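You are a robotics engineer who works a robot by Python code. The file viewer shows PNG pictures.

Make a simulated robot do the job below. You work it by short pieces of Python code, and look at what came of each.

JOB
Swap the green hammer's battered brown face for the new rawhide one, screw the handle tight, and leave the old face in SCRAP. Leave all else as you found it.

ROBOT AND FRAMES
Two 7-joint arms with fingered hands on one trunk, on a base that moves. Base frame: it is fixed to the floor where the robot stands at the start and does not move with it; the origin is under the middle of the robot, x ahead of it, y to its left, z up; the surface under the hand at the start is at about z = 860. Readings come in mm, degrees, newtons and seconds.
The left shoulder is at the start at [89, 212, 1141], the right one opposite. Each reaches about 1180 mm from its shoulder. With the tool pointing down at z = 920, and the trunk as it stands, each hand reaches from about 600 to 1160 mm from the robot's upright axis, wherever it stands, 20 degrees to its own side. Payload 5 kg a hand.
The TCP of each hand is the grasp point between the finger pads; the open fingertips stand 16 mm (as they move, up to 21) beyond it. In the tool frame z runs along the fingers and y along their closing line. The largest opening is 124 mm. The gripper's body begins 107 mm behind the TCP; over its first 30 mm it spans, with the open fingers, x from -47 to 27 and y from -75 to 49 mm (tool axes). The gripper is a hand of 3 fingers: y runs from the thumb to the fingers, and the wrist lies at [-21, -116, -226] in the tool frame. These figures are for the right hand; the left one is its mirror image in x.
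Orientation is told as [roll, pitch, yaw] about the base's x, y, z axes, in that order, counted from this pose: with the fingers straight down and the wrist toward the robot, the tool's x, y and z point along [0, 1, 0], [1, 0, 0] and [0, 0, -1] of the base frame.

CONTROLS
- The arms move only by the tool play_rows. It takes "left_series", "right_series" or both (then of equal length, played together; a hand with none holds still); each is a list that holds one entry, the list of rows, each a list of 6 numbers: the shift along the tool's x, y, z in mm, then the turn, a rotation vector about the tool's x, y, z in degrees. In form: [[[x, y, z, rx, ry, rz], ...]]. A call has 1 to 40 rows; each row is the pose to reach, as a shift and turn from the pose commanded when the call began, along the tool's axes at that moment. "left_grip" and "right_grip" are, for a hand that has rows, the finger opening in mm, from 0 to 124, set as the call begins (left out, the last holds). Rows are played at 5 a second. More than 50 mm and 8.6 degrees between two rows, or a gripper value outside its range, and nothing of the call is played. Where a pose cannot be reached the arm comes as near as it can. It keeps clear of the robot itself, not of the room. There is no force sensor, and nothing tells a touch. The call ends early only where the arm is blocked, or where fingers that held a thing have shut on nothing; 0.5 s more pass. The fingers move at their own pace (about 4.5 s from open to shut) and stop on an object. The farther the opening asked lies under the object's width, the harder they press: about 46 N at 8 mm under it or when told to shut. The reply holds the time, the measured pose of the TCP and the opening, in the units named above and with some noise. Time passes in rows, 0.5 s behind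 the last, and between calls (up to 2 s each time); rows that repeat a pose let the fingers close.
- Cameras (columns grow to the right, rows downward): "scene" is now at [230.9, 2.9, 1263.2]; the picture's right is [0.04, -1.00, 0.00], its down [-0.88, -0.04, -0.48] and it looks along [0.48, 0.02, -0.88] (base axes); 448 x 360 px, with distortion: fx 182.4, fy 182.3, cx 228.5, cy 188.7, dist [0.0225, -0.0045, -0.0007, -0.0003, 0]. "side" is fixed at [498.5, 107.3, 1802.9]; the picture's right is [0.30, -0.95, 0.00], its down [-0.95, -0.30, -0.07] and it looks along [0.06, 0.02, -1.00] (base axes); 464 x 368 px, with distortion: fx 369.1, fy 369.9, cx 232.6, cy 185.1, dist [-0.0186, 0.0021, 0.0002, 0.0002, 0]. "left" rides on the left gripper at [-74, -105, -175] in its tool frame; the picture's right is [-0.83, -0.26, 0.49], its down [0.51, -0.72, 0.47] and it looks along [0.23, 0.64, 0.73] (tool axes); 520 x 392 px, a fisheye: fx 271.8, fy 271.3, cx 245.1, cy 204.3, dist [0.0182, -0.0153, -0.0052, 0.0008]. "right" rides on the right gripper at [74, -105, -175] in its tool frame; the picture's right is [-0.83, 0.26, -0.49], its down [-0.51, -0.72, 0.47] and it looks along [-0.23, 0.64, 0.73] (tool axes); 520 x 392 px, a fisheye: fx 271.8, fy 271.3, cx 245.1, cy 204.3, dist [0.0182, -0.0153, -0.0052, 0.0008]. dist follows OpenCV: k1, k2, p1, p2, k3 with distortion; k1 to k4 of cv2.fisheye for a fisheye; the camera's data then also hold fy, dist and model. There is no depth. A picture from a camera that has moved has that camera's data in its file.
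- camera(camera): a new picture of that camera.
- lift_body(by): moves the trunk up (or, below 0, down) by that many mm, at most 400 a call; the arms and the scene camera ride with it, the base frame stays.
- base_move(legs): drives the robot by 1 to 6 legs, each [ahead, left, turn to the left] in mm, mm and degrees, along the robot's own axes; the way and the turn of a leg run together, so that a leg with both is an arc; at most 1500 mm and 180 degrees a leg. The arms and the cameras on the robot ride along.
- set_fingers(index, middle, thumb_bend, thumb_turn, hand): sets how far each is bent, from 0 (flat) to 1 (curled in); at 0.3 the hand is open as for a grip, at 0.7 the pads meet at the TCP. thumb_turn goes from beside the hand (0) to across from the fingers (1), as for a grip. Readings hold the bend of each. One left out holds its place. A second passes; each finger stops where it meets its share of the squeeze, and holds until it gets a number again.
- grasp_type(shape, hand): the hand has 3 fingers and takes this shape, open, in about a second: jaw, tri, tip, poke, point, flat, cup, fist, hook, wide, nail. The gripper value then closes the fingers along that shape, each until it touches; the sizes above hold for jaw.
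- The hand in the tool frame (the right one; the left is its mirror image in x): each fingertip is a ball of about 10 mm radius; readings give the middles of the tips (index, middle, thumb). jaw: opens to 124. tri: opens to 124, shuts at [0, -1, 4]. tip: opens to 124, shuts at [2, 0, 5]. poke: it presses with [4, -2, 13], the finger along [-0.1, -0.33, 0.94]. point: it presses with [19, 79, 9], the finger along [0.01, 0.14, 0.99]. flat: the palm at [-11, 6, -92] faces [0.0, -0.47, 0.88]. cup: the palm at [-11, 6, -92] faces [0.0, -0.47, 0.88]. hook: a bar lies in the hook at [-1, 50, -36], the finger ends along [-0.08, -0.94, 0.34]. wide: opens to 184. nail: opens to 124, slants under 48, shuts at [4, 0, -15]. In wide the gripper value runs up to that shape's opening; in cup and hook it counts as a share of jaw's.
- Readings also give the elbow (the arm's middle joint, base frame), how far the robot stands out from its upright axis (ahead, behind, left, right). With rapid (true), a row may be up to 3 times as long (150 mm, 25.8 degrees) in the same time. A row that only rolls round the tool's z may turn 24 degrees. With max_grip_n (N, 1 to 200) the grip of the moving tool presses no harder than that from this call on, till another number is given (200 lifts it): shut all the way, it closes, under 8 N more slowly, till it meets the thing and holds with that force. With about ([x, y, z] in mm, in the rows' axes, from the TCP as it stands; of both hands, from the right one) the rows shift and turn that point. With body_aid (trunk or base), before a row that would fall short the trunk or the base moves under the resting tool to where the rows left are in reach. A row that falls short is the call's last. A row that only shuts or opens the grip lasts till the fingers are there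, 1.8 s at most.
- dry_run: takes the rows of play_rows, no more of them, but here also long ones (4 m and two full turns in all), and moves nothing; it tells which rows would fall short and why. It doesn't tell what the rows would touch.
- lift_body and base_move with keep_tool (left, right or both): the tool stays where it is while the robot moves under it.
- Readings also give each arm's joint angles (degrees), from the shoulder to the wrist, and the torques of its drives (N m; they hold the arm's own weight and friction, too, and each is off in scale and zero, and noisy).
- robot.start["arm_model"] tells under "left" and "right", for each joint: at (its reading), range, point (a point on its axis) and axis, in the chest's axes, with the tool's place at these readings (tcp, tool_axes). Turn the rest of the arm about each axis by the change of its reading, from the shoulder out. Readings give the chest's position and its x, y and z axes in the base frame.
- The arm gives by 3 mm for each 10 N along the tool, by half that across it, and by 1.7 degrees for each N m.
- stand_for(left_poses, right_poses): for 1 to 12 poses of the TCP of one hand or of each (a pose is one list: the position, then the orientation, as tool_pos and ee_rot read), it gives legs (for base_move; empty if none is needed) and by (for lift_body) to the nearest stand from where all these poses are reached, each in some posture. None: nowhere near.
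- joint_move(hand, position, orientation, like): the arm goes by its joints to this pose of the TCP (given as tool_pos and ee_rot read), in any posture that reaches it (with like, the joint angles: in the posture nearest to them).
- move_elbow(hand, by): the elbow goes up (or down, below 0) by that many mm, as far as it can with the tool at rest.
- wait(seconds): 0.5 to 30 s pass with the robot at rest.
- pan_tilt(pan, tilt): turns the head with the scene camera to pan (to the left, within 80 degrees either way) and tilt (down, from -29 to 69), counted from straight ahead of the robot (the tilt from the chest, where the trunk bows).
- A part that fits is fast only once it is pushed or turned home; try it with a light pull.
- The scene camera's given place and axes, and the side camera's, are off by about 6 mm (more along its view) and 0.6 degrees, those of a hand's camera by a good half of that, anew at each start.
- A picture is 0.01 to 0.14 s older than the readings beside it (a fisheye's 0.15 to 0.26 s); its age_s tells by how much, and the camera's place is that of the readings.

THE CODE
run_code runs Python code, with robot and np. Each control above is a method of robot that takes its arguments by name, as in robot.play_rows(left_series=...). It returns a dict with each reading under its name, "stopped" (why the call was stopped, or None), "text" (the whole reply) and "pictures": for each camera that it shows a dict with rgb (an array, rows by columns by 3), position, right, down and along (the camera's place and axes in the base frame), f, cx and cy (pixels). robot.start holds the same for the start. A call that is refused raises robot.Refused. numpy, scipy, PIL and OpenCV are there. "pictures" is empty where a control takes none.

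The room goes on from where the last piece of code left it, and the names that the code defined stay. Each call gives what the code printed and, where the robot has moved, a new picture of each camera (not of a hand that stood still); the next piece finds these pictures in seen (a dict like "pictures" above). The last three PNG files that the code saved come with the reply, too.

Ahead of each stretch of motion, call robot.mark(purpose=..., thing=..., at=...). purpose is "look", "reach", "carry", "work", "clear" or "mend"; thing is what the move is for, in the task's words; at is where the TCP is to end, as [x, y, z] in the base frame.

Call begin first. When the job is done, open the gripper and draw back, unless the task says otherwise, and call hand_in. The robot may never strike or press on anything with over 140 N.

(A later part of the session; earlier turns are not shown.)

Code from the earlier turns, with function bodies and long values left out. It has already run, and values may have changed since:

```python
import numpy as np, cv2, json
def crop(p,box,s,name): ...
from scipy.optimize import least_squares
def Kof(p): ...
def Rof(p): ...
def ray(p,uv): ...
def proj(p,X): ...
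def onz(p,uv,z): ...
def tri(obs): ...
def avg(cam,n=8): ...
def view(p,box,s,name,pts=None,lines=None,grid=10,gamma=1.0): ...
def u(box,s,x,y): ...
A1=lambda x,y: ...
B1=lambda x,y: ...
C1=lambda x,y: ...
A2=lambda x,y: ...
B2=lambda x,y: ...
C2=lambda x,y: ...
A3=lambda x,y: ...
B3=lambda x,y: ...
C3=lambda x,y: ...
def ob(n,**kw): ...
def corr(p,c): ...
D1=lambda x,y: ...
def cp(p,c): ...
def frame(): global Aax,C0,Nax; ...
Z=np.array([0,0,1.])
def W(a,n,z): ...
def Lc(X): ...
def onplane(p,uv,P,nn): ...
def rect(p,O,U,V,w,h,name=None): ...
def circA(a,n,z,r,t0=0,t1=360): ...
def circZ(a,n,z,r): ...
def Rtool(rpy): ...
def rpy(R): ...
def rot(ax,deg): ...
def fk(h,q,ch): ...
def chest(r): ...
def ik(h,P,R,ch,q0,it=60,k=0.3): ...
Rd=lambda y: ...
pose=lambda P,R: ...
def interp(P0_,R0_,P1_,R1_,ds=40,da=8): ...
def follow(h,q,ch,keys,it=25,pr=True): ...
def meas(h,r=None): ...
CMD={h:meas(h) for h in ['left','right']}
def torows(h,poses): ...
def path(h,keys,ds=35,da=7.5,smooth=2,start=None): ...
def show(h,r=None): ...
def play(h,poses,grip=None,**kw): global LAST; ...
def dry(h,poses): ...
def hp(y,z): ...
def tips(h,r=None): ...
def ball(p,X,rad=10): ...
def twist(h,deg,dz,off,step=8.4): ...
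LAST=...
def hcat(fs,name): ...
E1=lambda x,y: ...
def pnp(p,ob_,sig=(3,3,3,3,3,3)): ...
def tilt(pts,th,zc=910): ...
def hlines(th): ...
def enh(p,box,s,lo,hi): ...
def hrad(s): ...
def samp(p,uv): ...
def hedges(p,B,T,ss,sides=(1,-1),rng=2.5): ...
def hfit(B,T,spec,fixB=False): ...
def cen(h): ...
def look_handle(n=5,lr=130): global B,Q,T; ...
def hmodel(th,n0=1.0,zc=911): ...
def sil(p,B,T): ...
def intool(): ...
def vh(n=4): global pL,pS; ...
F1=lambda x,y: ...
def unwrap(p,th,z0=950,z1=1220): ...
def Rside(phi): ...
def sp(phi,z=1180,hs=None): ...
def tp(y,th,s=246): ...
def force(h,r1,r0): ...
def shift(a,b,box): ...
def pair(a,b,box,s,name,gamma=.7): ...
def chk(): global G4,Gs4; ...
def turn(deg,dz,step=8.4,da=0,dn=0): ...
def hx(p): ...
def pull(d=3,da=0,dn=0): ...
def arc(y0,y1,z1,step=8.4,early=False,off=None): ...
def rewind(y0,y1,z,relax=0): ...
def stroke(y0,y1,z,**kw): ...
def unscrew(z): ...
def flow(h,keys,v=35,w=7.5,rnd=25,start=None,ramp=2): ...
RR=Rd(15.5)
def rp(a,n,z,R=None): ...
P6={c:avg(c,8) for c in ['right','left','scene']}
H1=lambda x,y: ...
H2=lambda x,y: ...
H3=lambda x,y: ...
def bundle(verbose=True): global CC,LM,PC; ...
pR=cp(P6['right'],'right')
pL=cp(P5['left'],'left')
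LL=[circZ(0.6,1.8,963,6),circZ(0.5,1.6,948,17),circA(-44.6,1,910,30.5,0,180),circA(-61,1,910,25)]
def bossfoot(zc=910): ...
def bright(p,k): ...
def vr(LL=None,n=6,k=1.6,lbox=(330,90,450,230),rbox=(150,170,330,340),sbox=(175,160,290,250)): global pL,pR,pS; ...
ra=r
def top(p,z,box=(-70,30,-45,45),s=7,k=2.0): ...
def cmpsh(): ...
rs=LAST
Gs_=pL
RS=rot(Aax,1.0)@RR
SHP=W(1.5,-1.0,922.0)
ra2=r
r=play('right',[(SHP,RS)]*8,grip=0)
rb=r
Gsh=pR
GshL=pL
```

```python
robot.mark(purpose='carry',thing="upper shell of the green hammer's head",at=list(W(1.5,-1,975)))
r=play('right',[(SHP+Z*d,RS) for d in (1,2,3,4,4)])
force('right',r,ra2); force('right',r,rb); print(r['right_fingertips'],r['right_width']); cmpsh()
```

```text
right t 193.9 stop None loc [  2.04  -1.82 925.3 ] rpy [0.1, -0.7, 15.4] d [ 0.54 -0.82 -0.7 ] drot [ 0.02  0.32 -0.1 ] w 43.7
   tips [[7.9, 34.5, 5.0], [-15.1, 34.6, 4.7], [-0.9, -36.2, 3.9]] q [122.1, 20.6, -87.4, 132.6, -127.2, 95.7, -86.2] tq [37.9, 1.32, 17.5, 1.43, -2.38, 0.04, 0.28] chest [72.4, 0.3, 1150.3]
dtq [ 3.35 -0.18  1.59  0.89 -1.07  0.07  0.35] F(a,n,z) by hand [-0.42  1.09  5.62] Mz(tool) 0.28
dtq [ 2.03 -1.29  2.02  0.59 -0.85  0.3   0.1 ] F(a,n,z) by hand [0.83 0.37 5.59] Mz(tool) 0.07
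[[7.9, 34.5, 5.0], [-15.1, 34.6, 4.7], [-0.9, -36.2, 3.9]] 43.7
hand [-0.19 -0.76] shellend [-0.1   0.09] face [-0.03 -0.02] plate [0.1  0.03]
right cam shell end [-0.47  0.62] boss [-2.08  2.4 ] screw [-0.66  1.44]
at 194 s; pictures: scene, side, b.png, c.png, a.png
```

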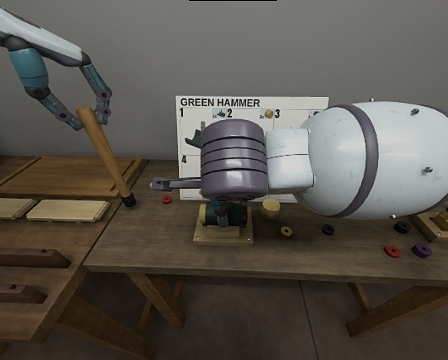

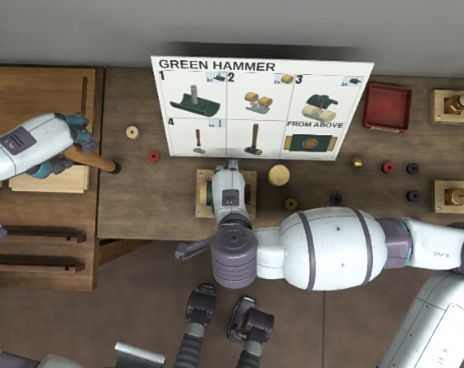

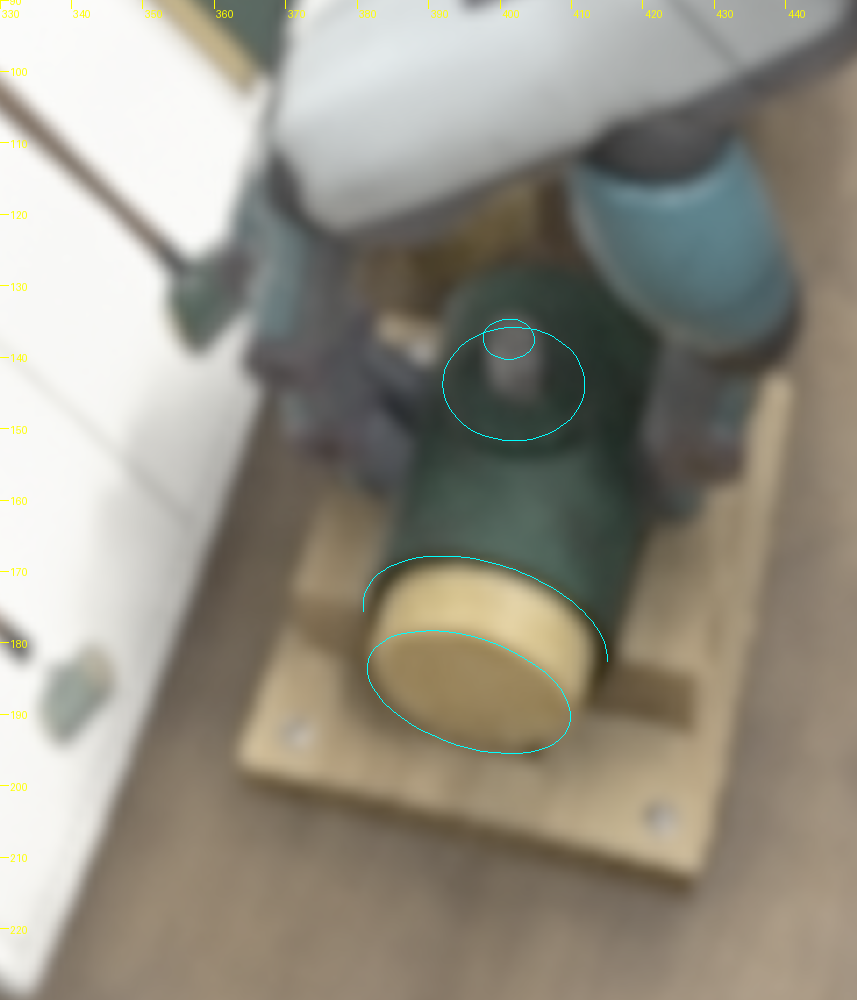

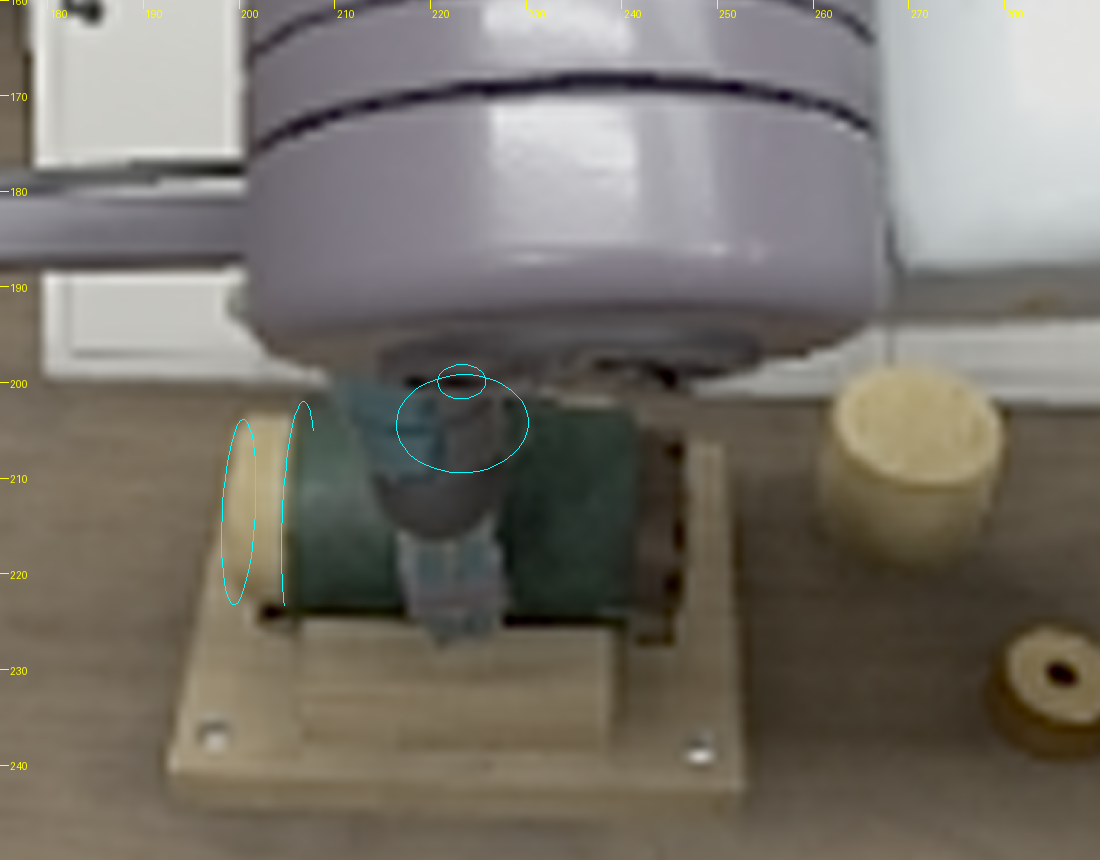

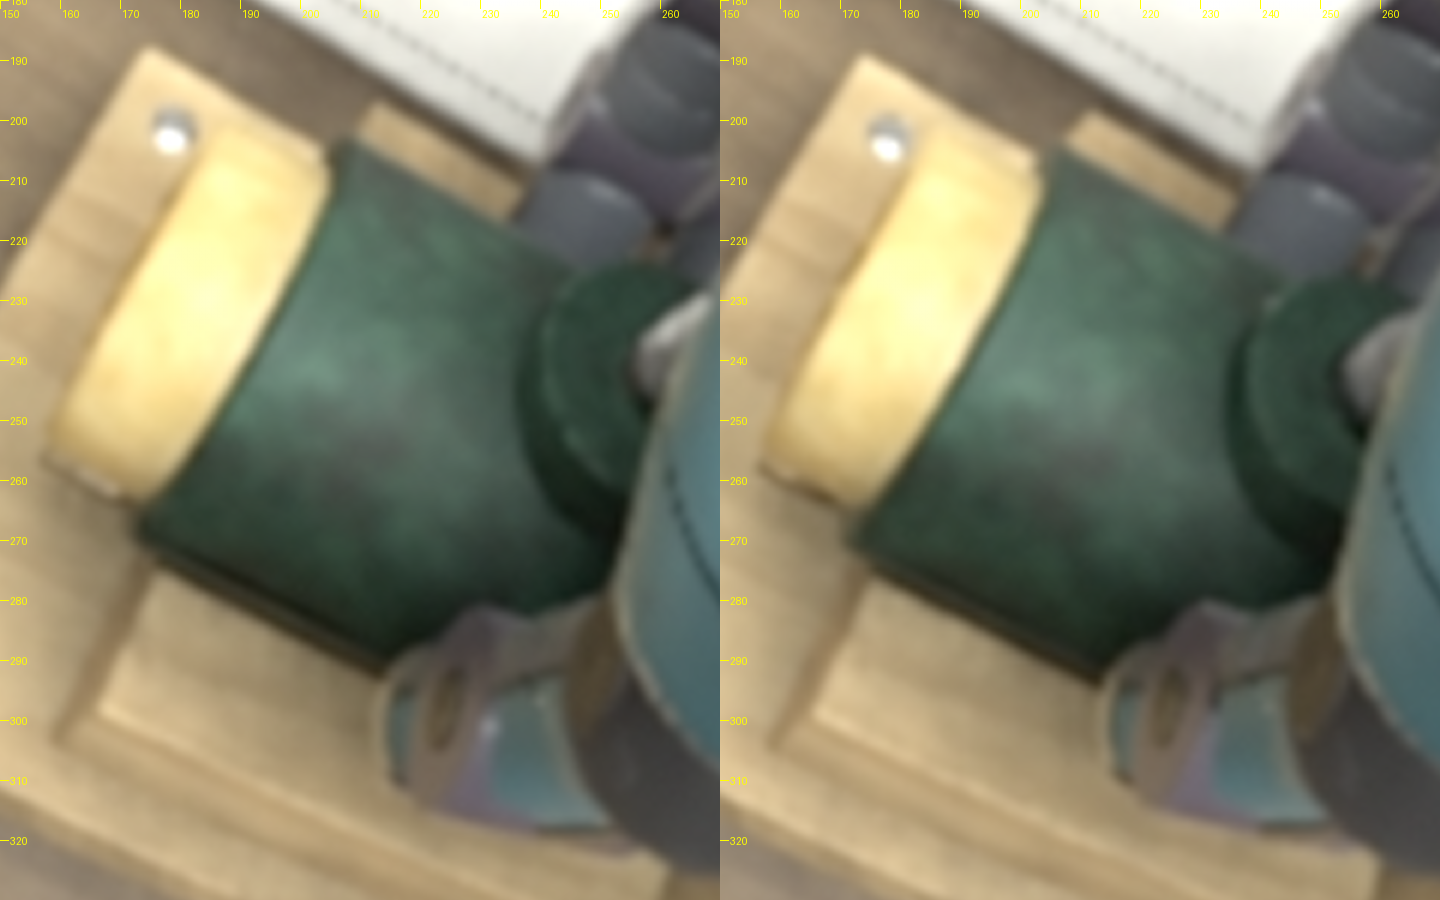

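```python
rs=[(v['time_s'],k,v) for k,v in list(globals().items()) if isinstance(v,dict) and 'right_fingertips' in v and 'time_s' in v]
for t,k,v in sorted(rs,key=lambda x:x[0]):
    print(t,k,'R',Lc(np.array(v['right_tool_pos'])).round(1),v['right_width'],v['right_fingertips'],v['right_bend'],'| L',v['left_width'],v['left_fingertips'])
def rd(n=30):
    rr=[robot.camera(camera='side') for i in range(n)]
    o=dict(rr[-1])
    for k in rr[-1]:
        if any(s in k for s in ('tool_pos','ee_rot','fingertips','joint angles','joint torques','width','bend','chest')):
            o[k]=np.mean([np.array(q[k],float) for q in rr],0)
    return o
q=robot.camera(camera='side'); print(q.keys())
```

```text
0.0 S R [ 321.7   60.8 1129.3] 123.6 [[8.8, 70.7, 3.7], [-16.2, 72.5, 5.3], [0.5, -72.1, 2.4]] [0.3, 0.3, 0.3, 0.97] | L 123.5 [[-8.8, 71.4, 3.3], [16.5, 71.2, 4.3], [0.0, -71.4, 1.8]]
27.6 r_free R [ 322.8   60.6 1128.3] 123.6 [[8.8, 70.7, 3.7], [-16.2, 72.5, 5.3], [0.5, -72.1, 2.4]] [0.3, 0.3, 0.3, 0.97] | L 49.5 [[-9.3, 35.7, 5.1], [15.3, 35.6, 5.6], [0.4, -36.2, 2.8]]
29.0 r1 R [ 322.5   60.6 1128.4] 123.6 [[8.8, 70.7, 3.7], [-16.2, 72.5, 5.3], [0.5, -72.1, 2.4]] [0.3, 0.3, 0.3, 0.97] | L 27.8 [[-8.7, 23.3, 5.0], [15.6, 21.0, 4.0], [0.0, -22.0, 3.3]]
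29.9 r2 R [ 322.2   60.7 1128.4] 123.6 [[8.8, 70.7, 3.7], [-16.2, 72.5, 5.3], [0.5, -72.1, 2.4]] [0.3, 0.3, 0.3, 0.97] | L 25.2 [[-8.4, 24.5, 4.8], [15.6, 21.0, 4.0], [-0.2, -19.7, 2.8]]
31.8 r3 R [ 323.1   60.2 1130. ] 123.6 [[8.8, 70.7, 3.7], [-16.2, 72.5, 5.3], [0.5, -72.1, 2.4]] [0.3, 0.3, 0.3, 0.97] | L 25.9 [[-8.6, 22.5, 5.5], [15.6, 21.0, 4.0], [0.1, -21.0, 3.8]]
32.7 r4 R [ 323.3   60.7 1129.8] 123.6 [[8.8, 70.7, 3.7], [-16.2, 72.5, 5.3], [0.5, -72.1, 2.4]] [0.3, 0.3, 0.3, 0.97] | L 25.5 [[-8.6, 22.5, 5.5], [15.6, 21.0, 4.0], [-0.9, -22.7, 3.4]]
34.2 r5 R [ 323.2   62.  1130.4] 123.6 [[8.8, 70.7, 3.7], [-16.2, 72.5, 5.3], [0.5, -72.1, 2.4]] [0.3, 0.3, 0.3, 0.97] | L 24.7 [[-8.3, 22.0, 5.2], [14.6, 21.4, 3.9], [-0.9, -22.7, 3.4]]
157.1 rfree R [ 323.7   61.5 1129.8] 123.6 [[8.8, 70.7, 3.7], [-16.2, 72.5, 5.3], [0.5, -72.1, 2.4]] [0.3, 0.3, 0.3, 0.97] | L 24.3 [[-8.4, 22.6, 5.5], [15.4, 21.3, 4.9], [-0.6, -21.2, 3.1]]
158.2 rfree2 R [ 323.7   62.  1129.7] 123.6 [[8.8, 70.7, 3.7], [-16.2, 72.5, 5.3], [0.5, -72.1, 2.4]] [0.3, 0.3, 0.3, 0.97] | L 25.1 [[-8.4, 22.6, 5.5], [15.4, 21.3, 4.9], [0.0, -20.6, 2.8]]
171.4 ra R [ -2.4   1.1 945.5] 37.8 [[8.6, 29.5, 4.9], [-15.9, 29.6, 4.8], [-0.3, -31.2, 4.0]] [0.57, 0.57, 0.58, 1.0] | L 25.9 [[-8.1, 21.4, 3.5], [14.7, 22.3, 4.2], [0.2, -21.3, 3.2]]
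187.7 rs R [  0.8   1.  931.7] 41.8 [[7.5, 33.4, 5.5], [-16.5, 32.9, 4.8], [-0.6, -36.2, 3.6]] [0.55, 0.55, 0.57, 1.0] | L 24.5 [[-7.8, 21.7, 5.4], [15.8, 22.0, 3.4], [0.2, -20.6, 3.6]]
190.2 ra2 R [  1.2  -1.5 921.5] 62.9 [[8.3, 40.6, 5.3], [-16.3, 40.4, 4.8], [0.4, -41.9, 4.2]] [0.5, 0.5, 0.5, 1.0] | L 24.5 [[-7.8, 21.7, 5.4], [15.8, 22.0, 3.4], [0.2, -20.6, 3.6]]
192.6 rb R [ -0.   -1.4 923.4] 45.0 [[8.3, 35.5, 5.1], [-14.8, 36.5, 5.7], [0.7, -37.1, 4.5]] [0.54, 0.53, 0.57, 1.0] | L 25.6 [[-9.9, 22.5, 5.0], [15.8, 22.0, 3.4], [0.2, -20.6, 3.6]]
193.9 r R [  2.   -1.8 925.3] 43.7 [[7.9, 34.5, 5.0], [-15.1, 34.6, 4.7], [-0.9, -36.2, 3.9]] [0.54, 0.54, 0.57, 1.0] | L 25.4 [[-9.9, 22.5, 5.0], [15.8, 22.0, 3.4], [0.2, -20.6, 3.6]]
193.9 LAST R [  2.   -1.8 925.3] 43.7 [[7.9, 34.5, 5.0], [-15.1, 34.6, 4.7], [-0.9, -36.2, 3.9]] [0.54, 0.54, 0.57, 1.0] | L 25.4 [[-9.9, 22.5, 5.0], [15.8, 22.0, 3.4], [0.2, -20.6, 3.6]]
dict_keys(['stopped', 'text', 'taken', 'pictures'])
at 194 s; pictures: none, as the robot has not moved
```

```python
rc=r; G1=pR; G1L=pL
robot.mark(purpose='reach',thing="upper shell of the green hammer's head",at=list(CMD['right'][0]))
r=robot.set_fingers(index=0.7,middle=0.7,thumb_bend=0.7,hand='right'); LAST=r
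print(r['text']); force('right',r,ra2)
vr(LL)
print('thumb',shift(G1,pR,(214,285,240,315)),'index',shift(G1,pR,(238,205,260,224)),'boss',shift(G1,pR,(232,235,252,262)))
print('L thumb',shift(G1L,pL,(420,148,438,165)),'L index',shift(G1L,pL,(368,142,388,160)),'hand',shift(G1L,pL,(358,110,385,128)))
pair(bright(G1,1.6),bright(pR,1.6),(190,170,310,330),6,'a.png',gamma=.8)
pair(G1L,pL,(355,100,445,205),8,'b.png',gamma=.6)
```

```text
time_s: 194.9
left_tool_pos: [505.9, 410.4, 1129.4]
left_ee_rot: [-0.1, -0.3, -24.9]
left_width: 25.4
left_shape: jaw
left_bend: [0.62, 0.62, 0.62, 1.0]
left_fingertips: [[-9.9, 22.5, 5.0], [15.8, 22.0, 3.4], [0.2, -20.6, 3.6]]
left_joint angles: [142.3, 94.8, -75.8, 127.9, 102.7, -80.0, 11.8]
left_joint torques: [13.43, -9.81, 14.1, -5.84, 0.03, 1.59, 0.14]
left_elbow: [81.5, 692.7, 1143.6]
right_tool_pos: [527.5, 130.5, 932.0]
right_ee_rot: [0.3, -1.1, 15.5]
right_width: 56.5
right_shape: fingers
right_bend: [0.52, 0.52, 0.34, 1.0]
right_fingertips: [[9.3, 32.4, 8.3], [-16.5, 33.5, 10.6], [-0.8, -37.8, 7.8]]
right_joint angles: [122.5, 20.6, -87.0, 132.5, -127.0, 95.8, -86.4]
right_joint torques: [31.59, 3.57, 10.79, 1.43, -0.06, 0.36, -0.14]
right_elbow: [548.3, -343.5, 1133.7]
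trunk travel left (down, up): [-331.0, 232.0]
robot x, y, heading: [1.3, -1.1, 0.1]
stands out: [624.0, 289.0, 772.0, 424.0]
chest position: [71.5, 0.1, 1151.4]
chest axes: [[0.8343, 0.0, -0.5513], [0.0, 1.0, -0.0001], [0.5513, 0.0001, 0.8343]]
head pan, tilt: [17.9, 42.1]
dtq [-2.96  2.07 -5.12  0.89  1.25  0.39 -0.07] F(a,n,z) by hand [ 1.25 -0.86 -8.76] Mz(tool) 0.13
thumb [-2.52  2.58] index [-3.18  6.17] boss [-3.08  3.78]
L thumb [-1.52 -0.31] L index [ 0.59 -0.54] hand [ 0.45 -1.35]
at 195 s; pictures: scene, right, side, c.png, a.png, b.png
```

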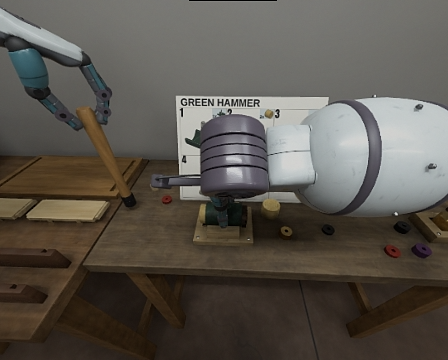

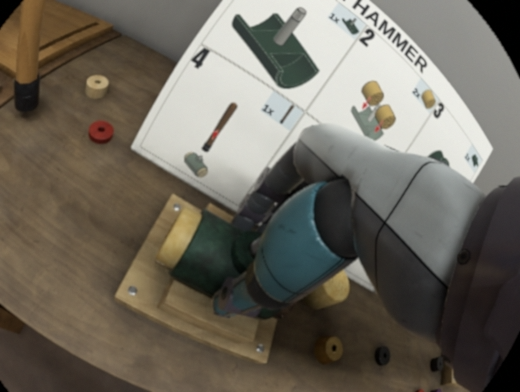

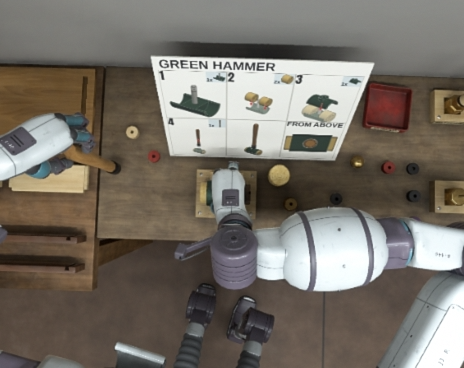

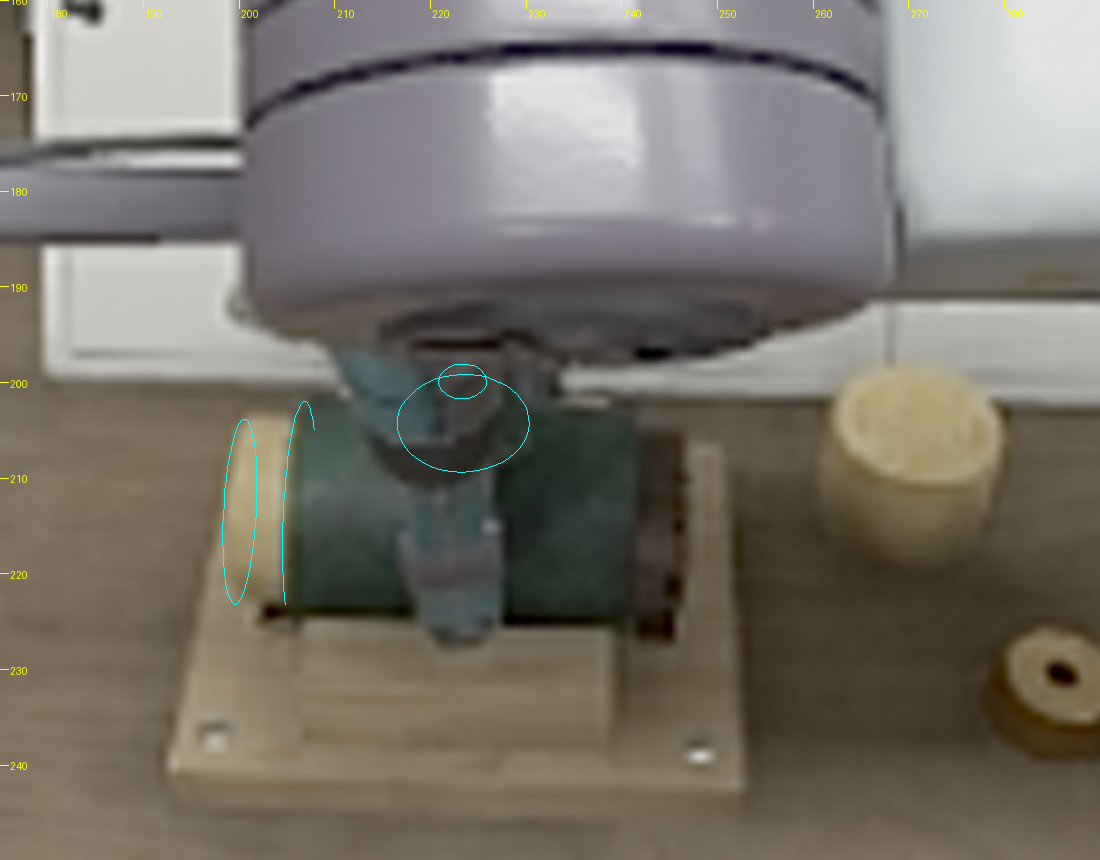

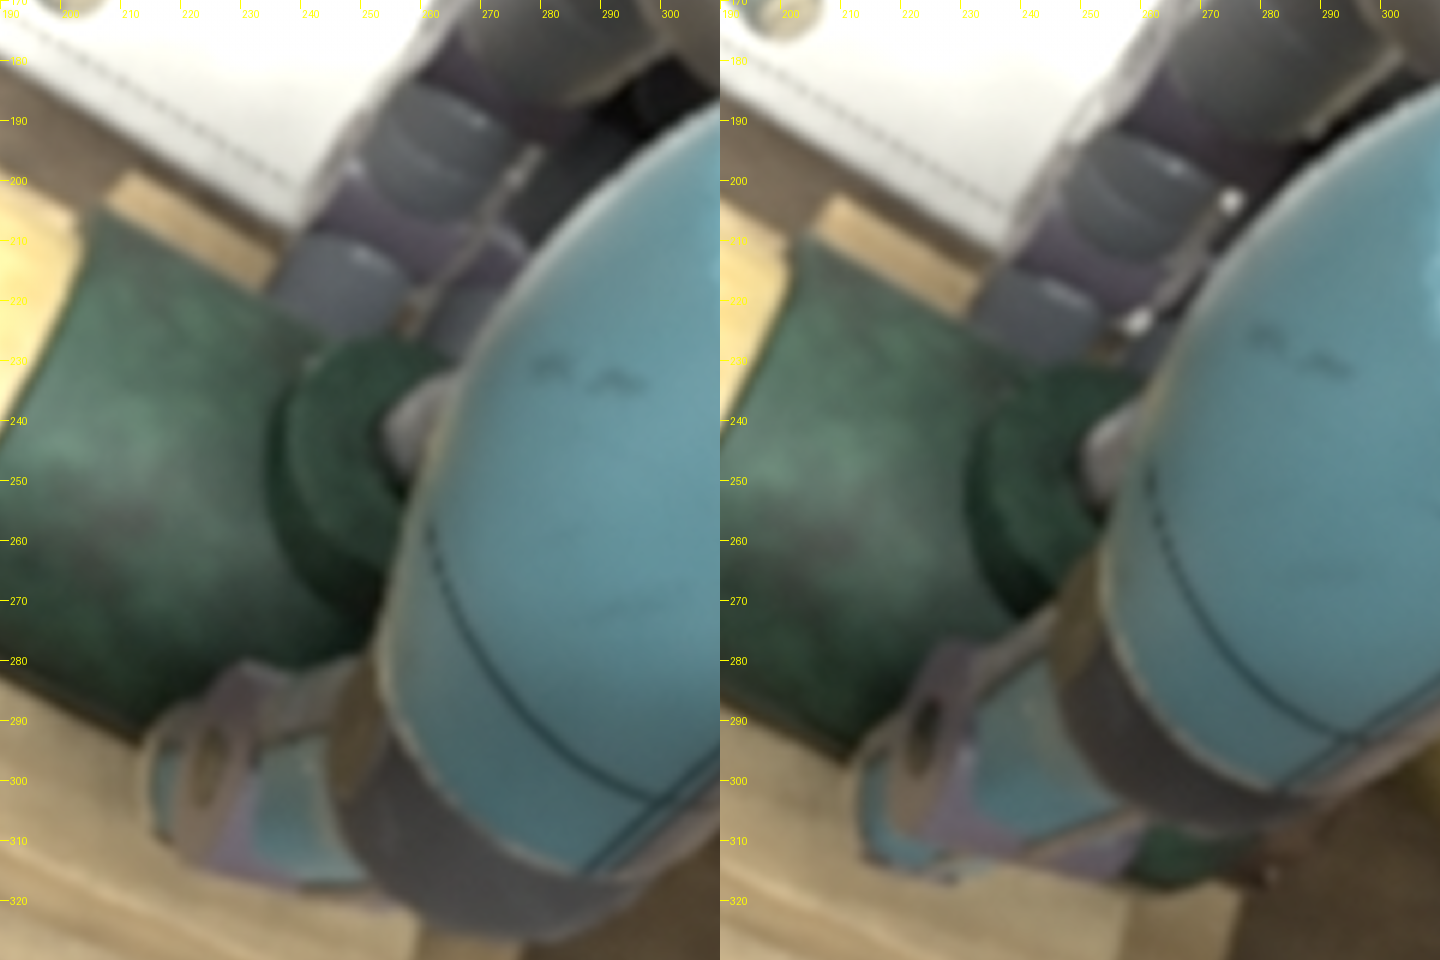

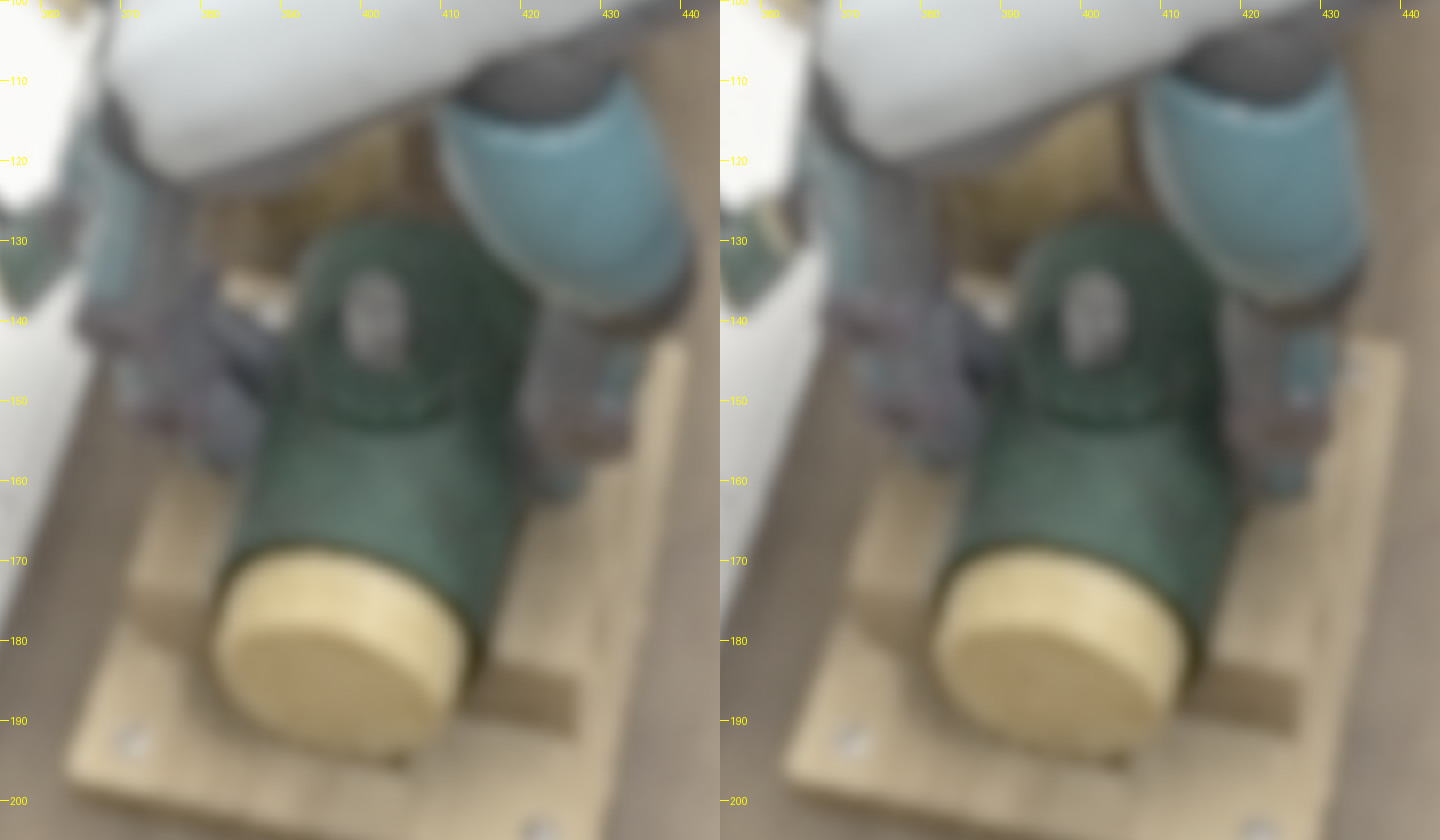

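```python
rd_=r; Gsh=pR; GshL=pL
robot.mark(purpose='carry',thing="upper shell of the green hammer's head",at=list(W(1.5,-1,975)))
r=play('right',[(SHP+Z*d,RS) for d in (6,8,10,12,13,14,14)])
force('right',r,ra2); print(r['right_fingertips'],r['right_width'],r['right_bend']); cmpsh()
print([Lc(t).round(1) for t in tips('right')])
```

```text
right t 196.4 stop None loc [  0.42   1.33 934.6 ] rpy [0.1, -0.7, 15.6] d [-1.08  2.33 -1.4 ] drot [0.02 0.32 0.1 ] w 55.6
   tips [[9.3, 32.4, 8.3], [-16.5, 33.5, 10.6], [-0.8, -37.2, 7.7]] q [122.7, 20.7, -86.6, 132.6, -126.3, 95.9, -86.6] tq [37.39, 3.7, 18.41, 1.95, -1.7, 0.5, 0.08] chest [71.7, -0.7, 1150.0]
dtq [ 2.84  2.2   2.5   1.41 -0.39  0.53  0.15] F(a,n,z) by hand [ 2.32 -2.29  7.38] Mz(tool) 0.23
[[9.3, 32.4, 8.3], [-16.5, 33.5, 10.6], [-0.8, -37.2, 7.7]] 55.6 [0.52, 0.52, 0.34, 1.0]
hand [ 0.65 -0.68] shellend [ 0.44 -0.16] face [ 0.16 -0.02] plate [0.32 0.1 ]
right cam shell end [-1.04  0.99] boss [-1.85  1.22] screw [-0.85  1.15]
[array([ -8.9,  33.8, 926.7]), array([ 16.8,  35. , 924.4]), array([  1.3, -35.8, 926.4])]
at 196 s; pictures: scene, side, b.png, c.png, a.png
```

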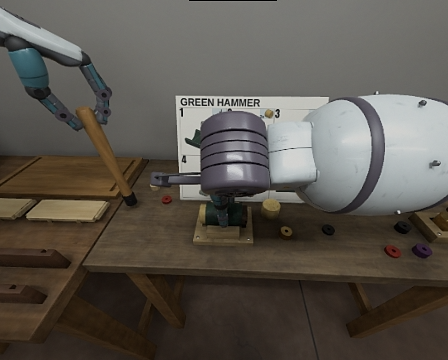

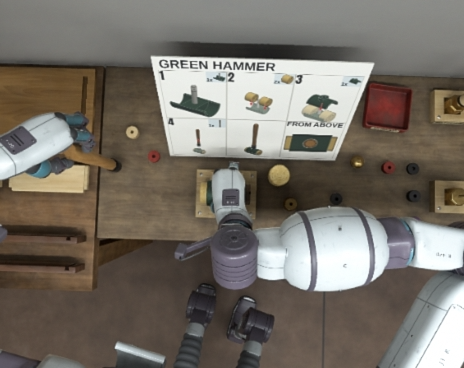

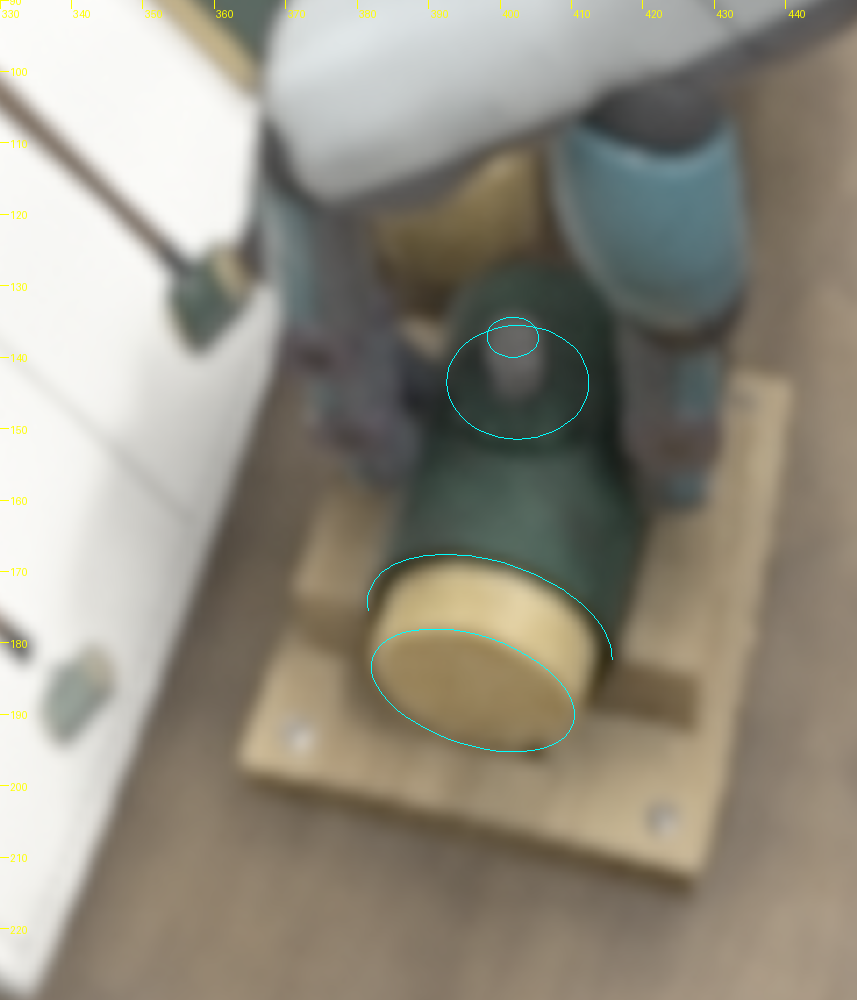

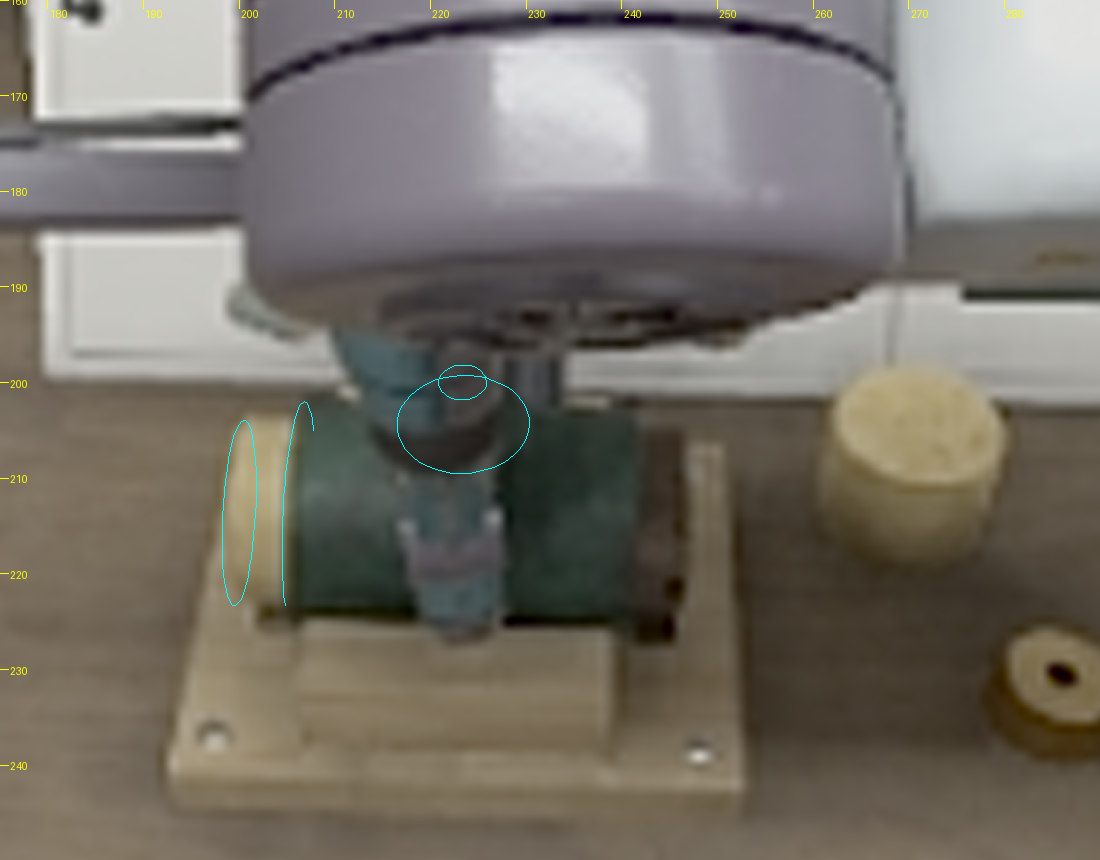

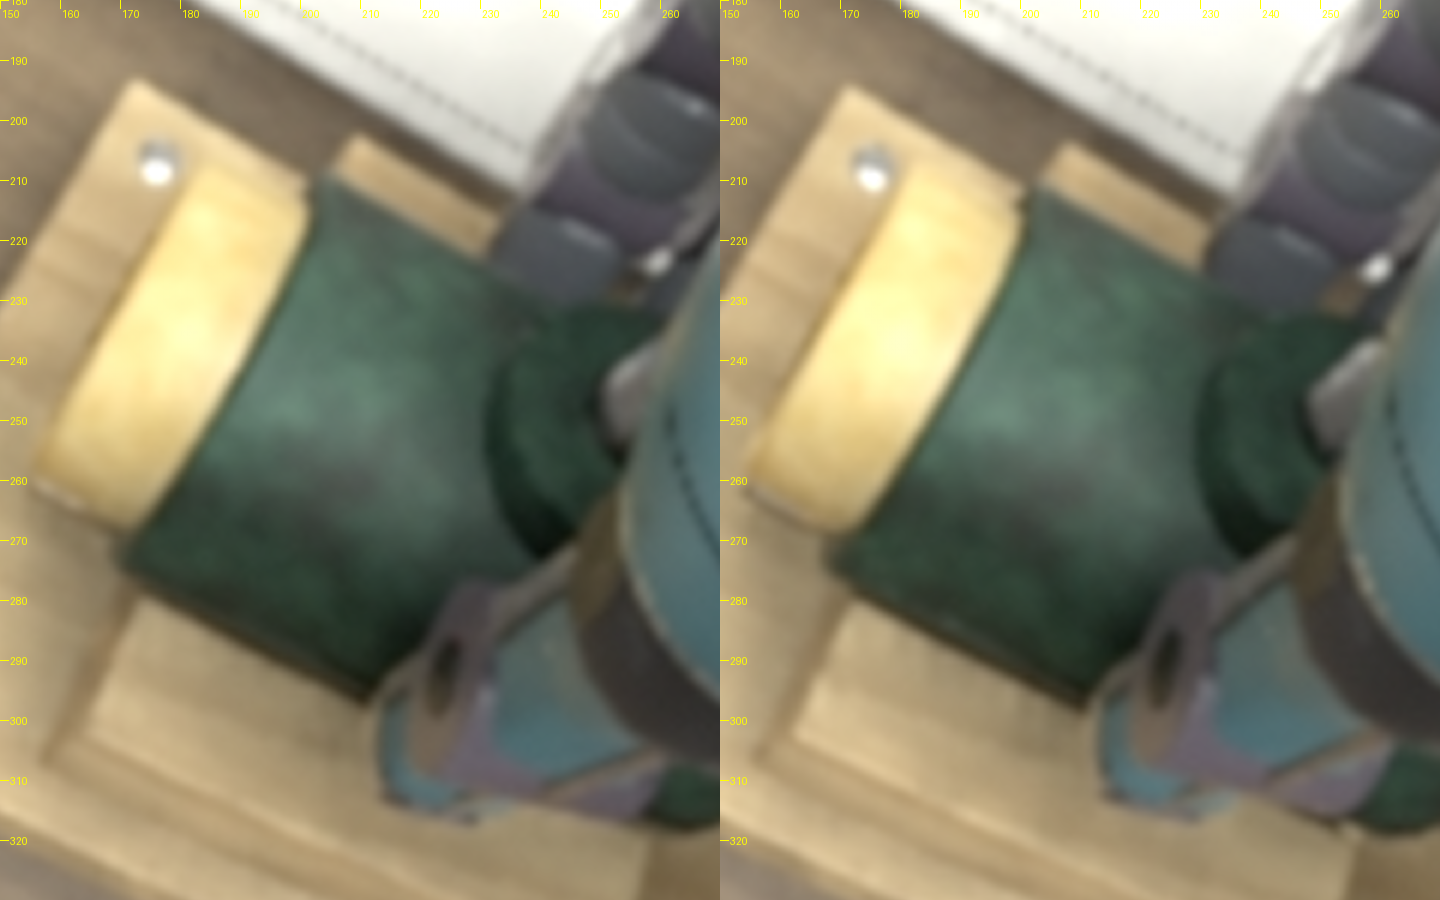

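```python
pR=cp(avg('right',16),'right'); pL=cp(avg('left',16),'left')
view(bright(pR,3.0),(215,215,285,290),14,'a.png',gamma=.9,grid=5)
view(bright(pL,2.5),(380,120,425,175),20,'b.png',gamma=.9,grid=5)
pD=cp(avg('side',16),'side')
view(pD,(285,70,360,160),11,'c.png',gamma=.7)
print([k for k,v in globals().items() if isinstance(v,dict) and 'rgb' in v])
```

```text
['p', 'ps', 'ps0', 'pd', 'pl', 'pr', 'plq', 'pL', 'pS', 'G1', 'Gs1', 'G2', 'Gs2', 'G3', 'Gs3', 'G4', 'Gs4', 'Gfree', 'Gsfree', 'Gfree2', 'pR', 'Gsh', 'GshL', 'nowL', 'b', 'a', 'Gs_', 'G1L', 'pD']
at 196 s; pictures: a.png, b.png, c.png
```

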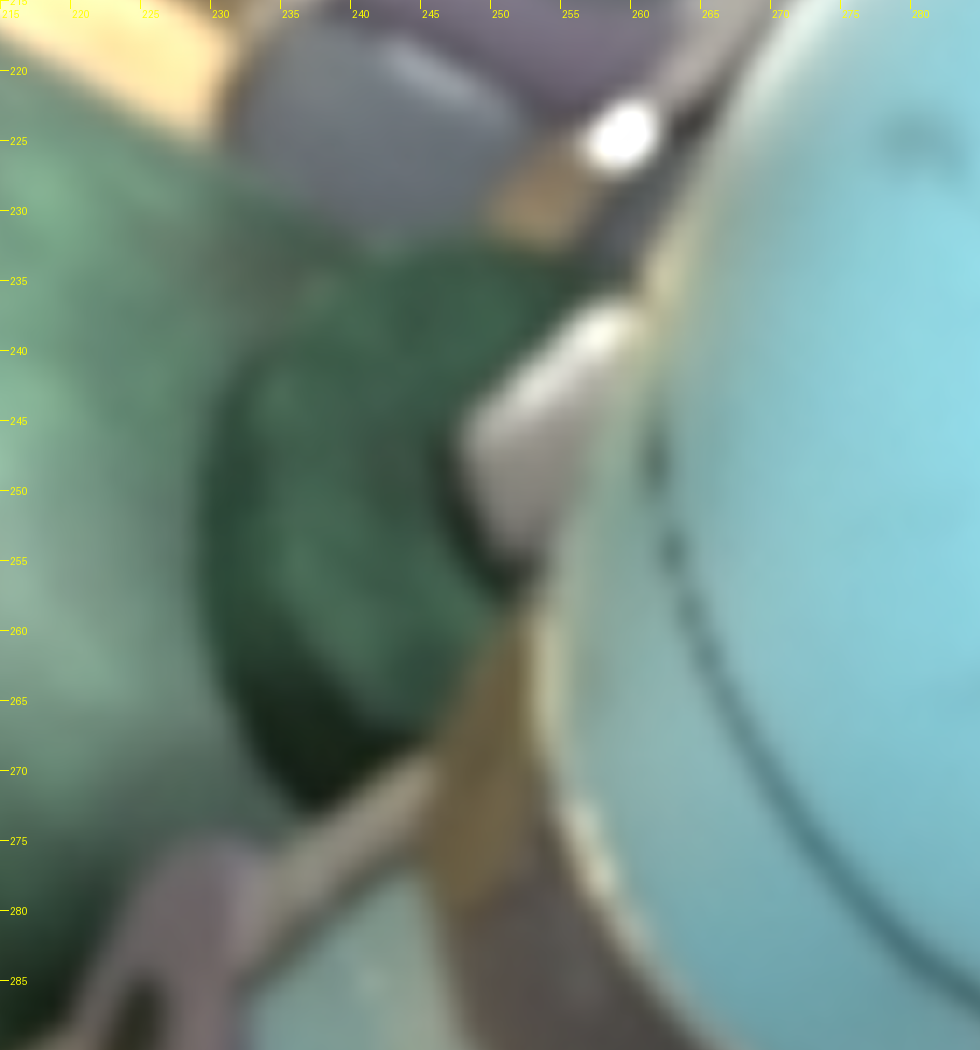

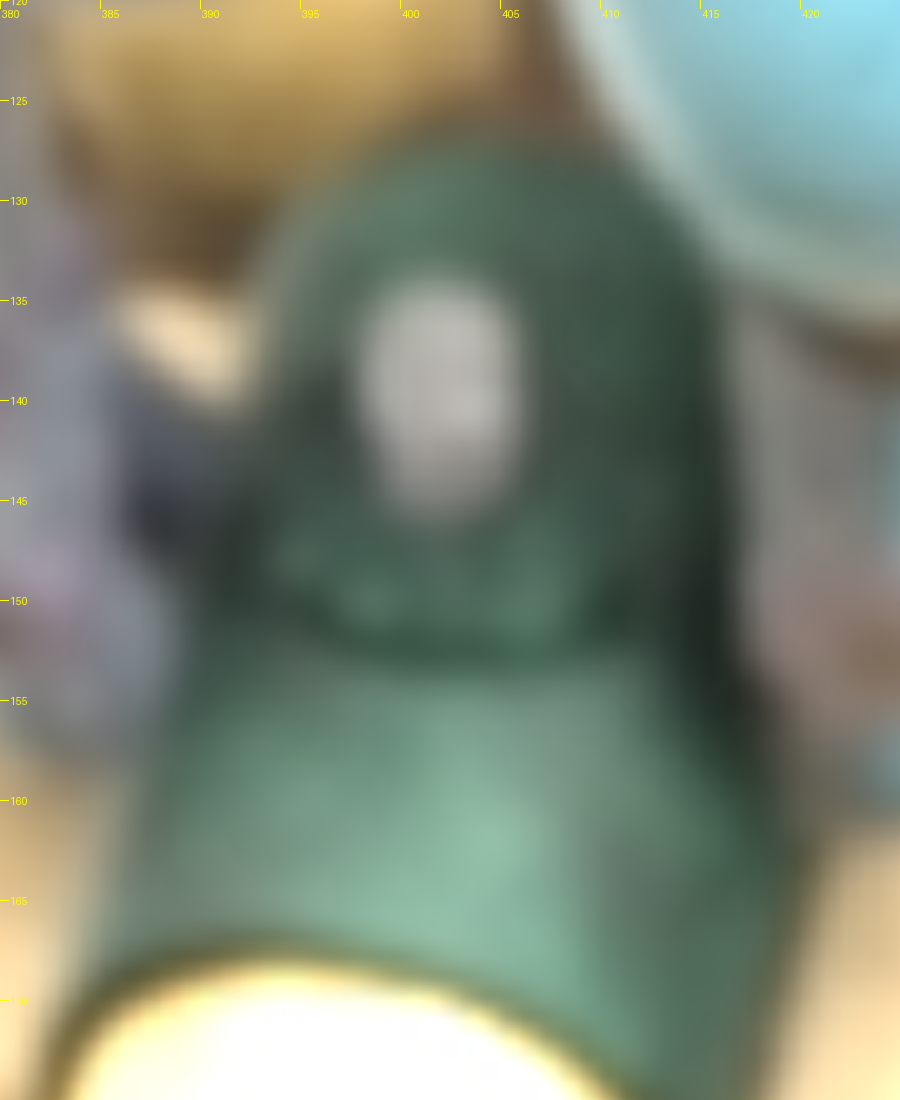

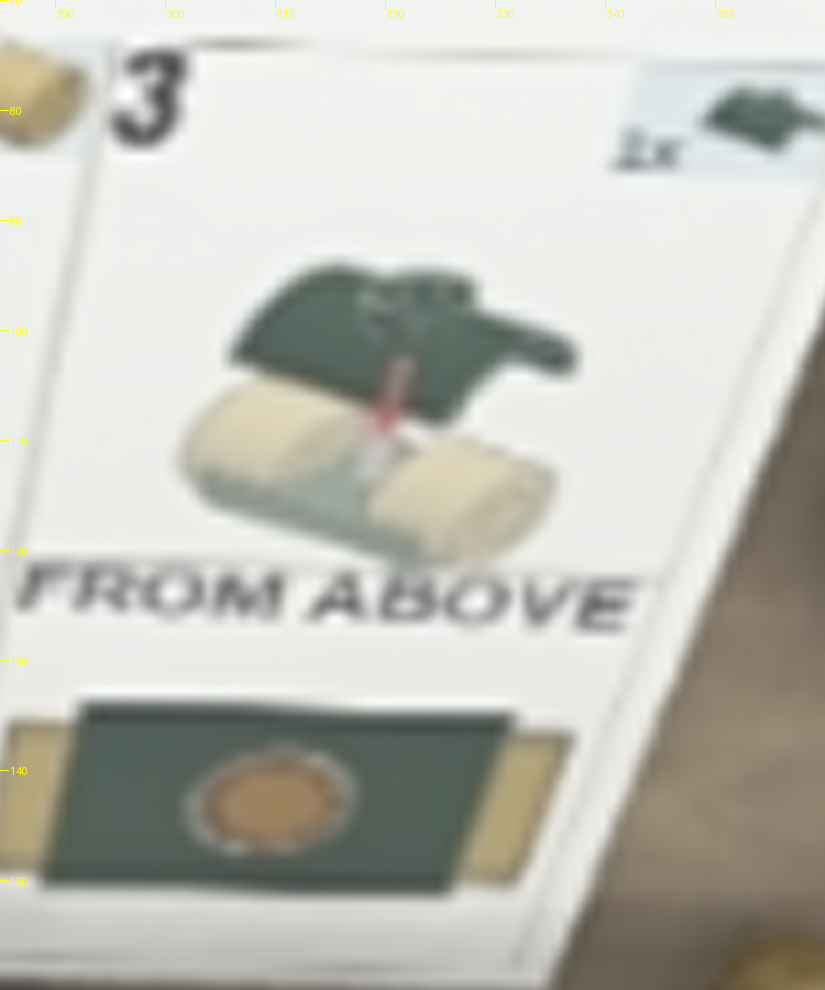

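```python
top=np.array([(233,250),(234,257),(237,262.7),(242,266.5),(250,232.5),(255,233.5),(245,232.6)])
base=np.array([(229.3,255),(230.3,246),(231,265),(234,270.8),(237,273.3),(232.5,240.5)])
th=np.radians(np.arange(0,360,1.))
def bm(x,R=30):
    a0,n0,r_,zt=x[:4]
    T=np.array([W(a0+r_*np.cos(t),n0+r_*np.sin(t),zt) for t in th]); B=np.array([W(a0+r_*np.cos(t),n0+r_*np.sin(t),910+np.sqrt(R*R-(r_*np.sin(t))**2)) for t in th]); return T,B
def dd(uv,pts): return np.array([np.min(np.linalg.norm(uv-p_,axis=1)) for p_ in pts])
def res(x):
    T,B=bm(x); return np.r_[dd(proj(pR,T),top),dd(proj(pR,B),base)]
s=least_squares(res,[0.5,1,16.5,945],diff_step=1e-3,x_scale=1); print(s.x,s.fun.round(2))
from scipy.optimize import minimize
s=minimize(lambda x:(res(x)**2).sum(),s.x,method='Nelder-Mead',options=dict(initial_simplex=np.r_[[s.x],s.x+np.eye(4)],xatol=.02,fatol=1e-3)); print(s.x,res(s.x).round(2))
T,B=bm(s.x); a0,n0=s.x[:2]
L2=[T,B,circZ(a0,n0,s.x[3],6),circZ(a0,n0,963.6,6),circA(a0-45,n0,910,30,0,180),circA(a0-45,n0,910,25,0,180)]
view(bright(pR,2.2),(150,195,285,310),9,'a.png',gamma=.9,lines=L2)
view(bright(pL,2),(375,120,430,200),14,'b.png',gamma=.9,grid=5,lines=L2)
view(pR,(220,0,420,150),7,'c.png',gamma=.7)
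```

```text
[  1.62   3.12  16.82 945.71] [0.04 0.51 0.45 0.94 0.11 0.29 0.11 0.26 0.23 0.1  0.25 0.2  0.29]
[  1.7    3.23  16.88 945.57] [0.07 0.49 0.43 0.96 0.15 0.24 0.15 0.22 0.15 0.14 0.31 0.13 0.27]
at 196 s; pictures: a.png, b.png, c.png
```

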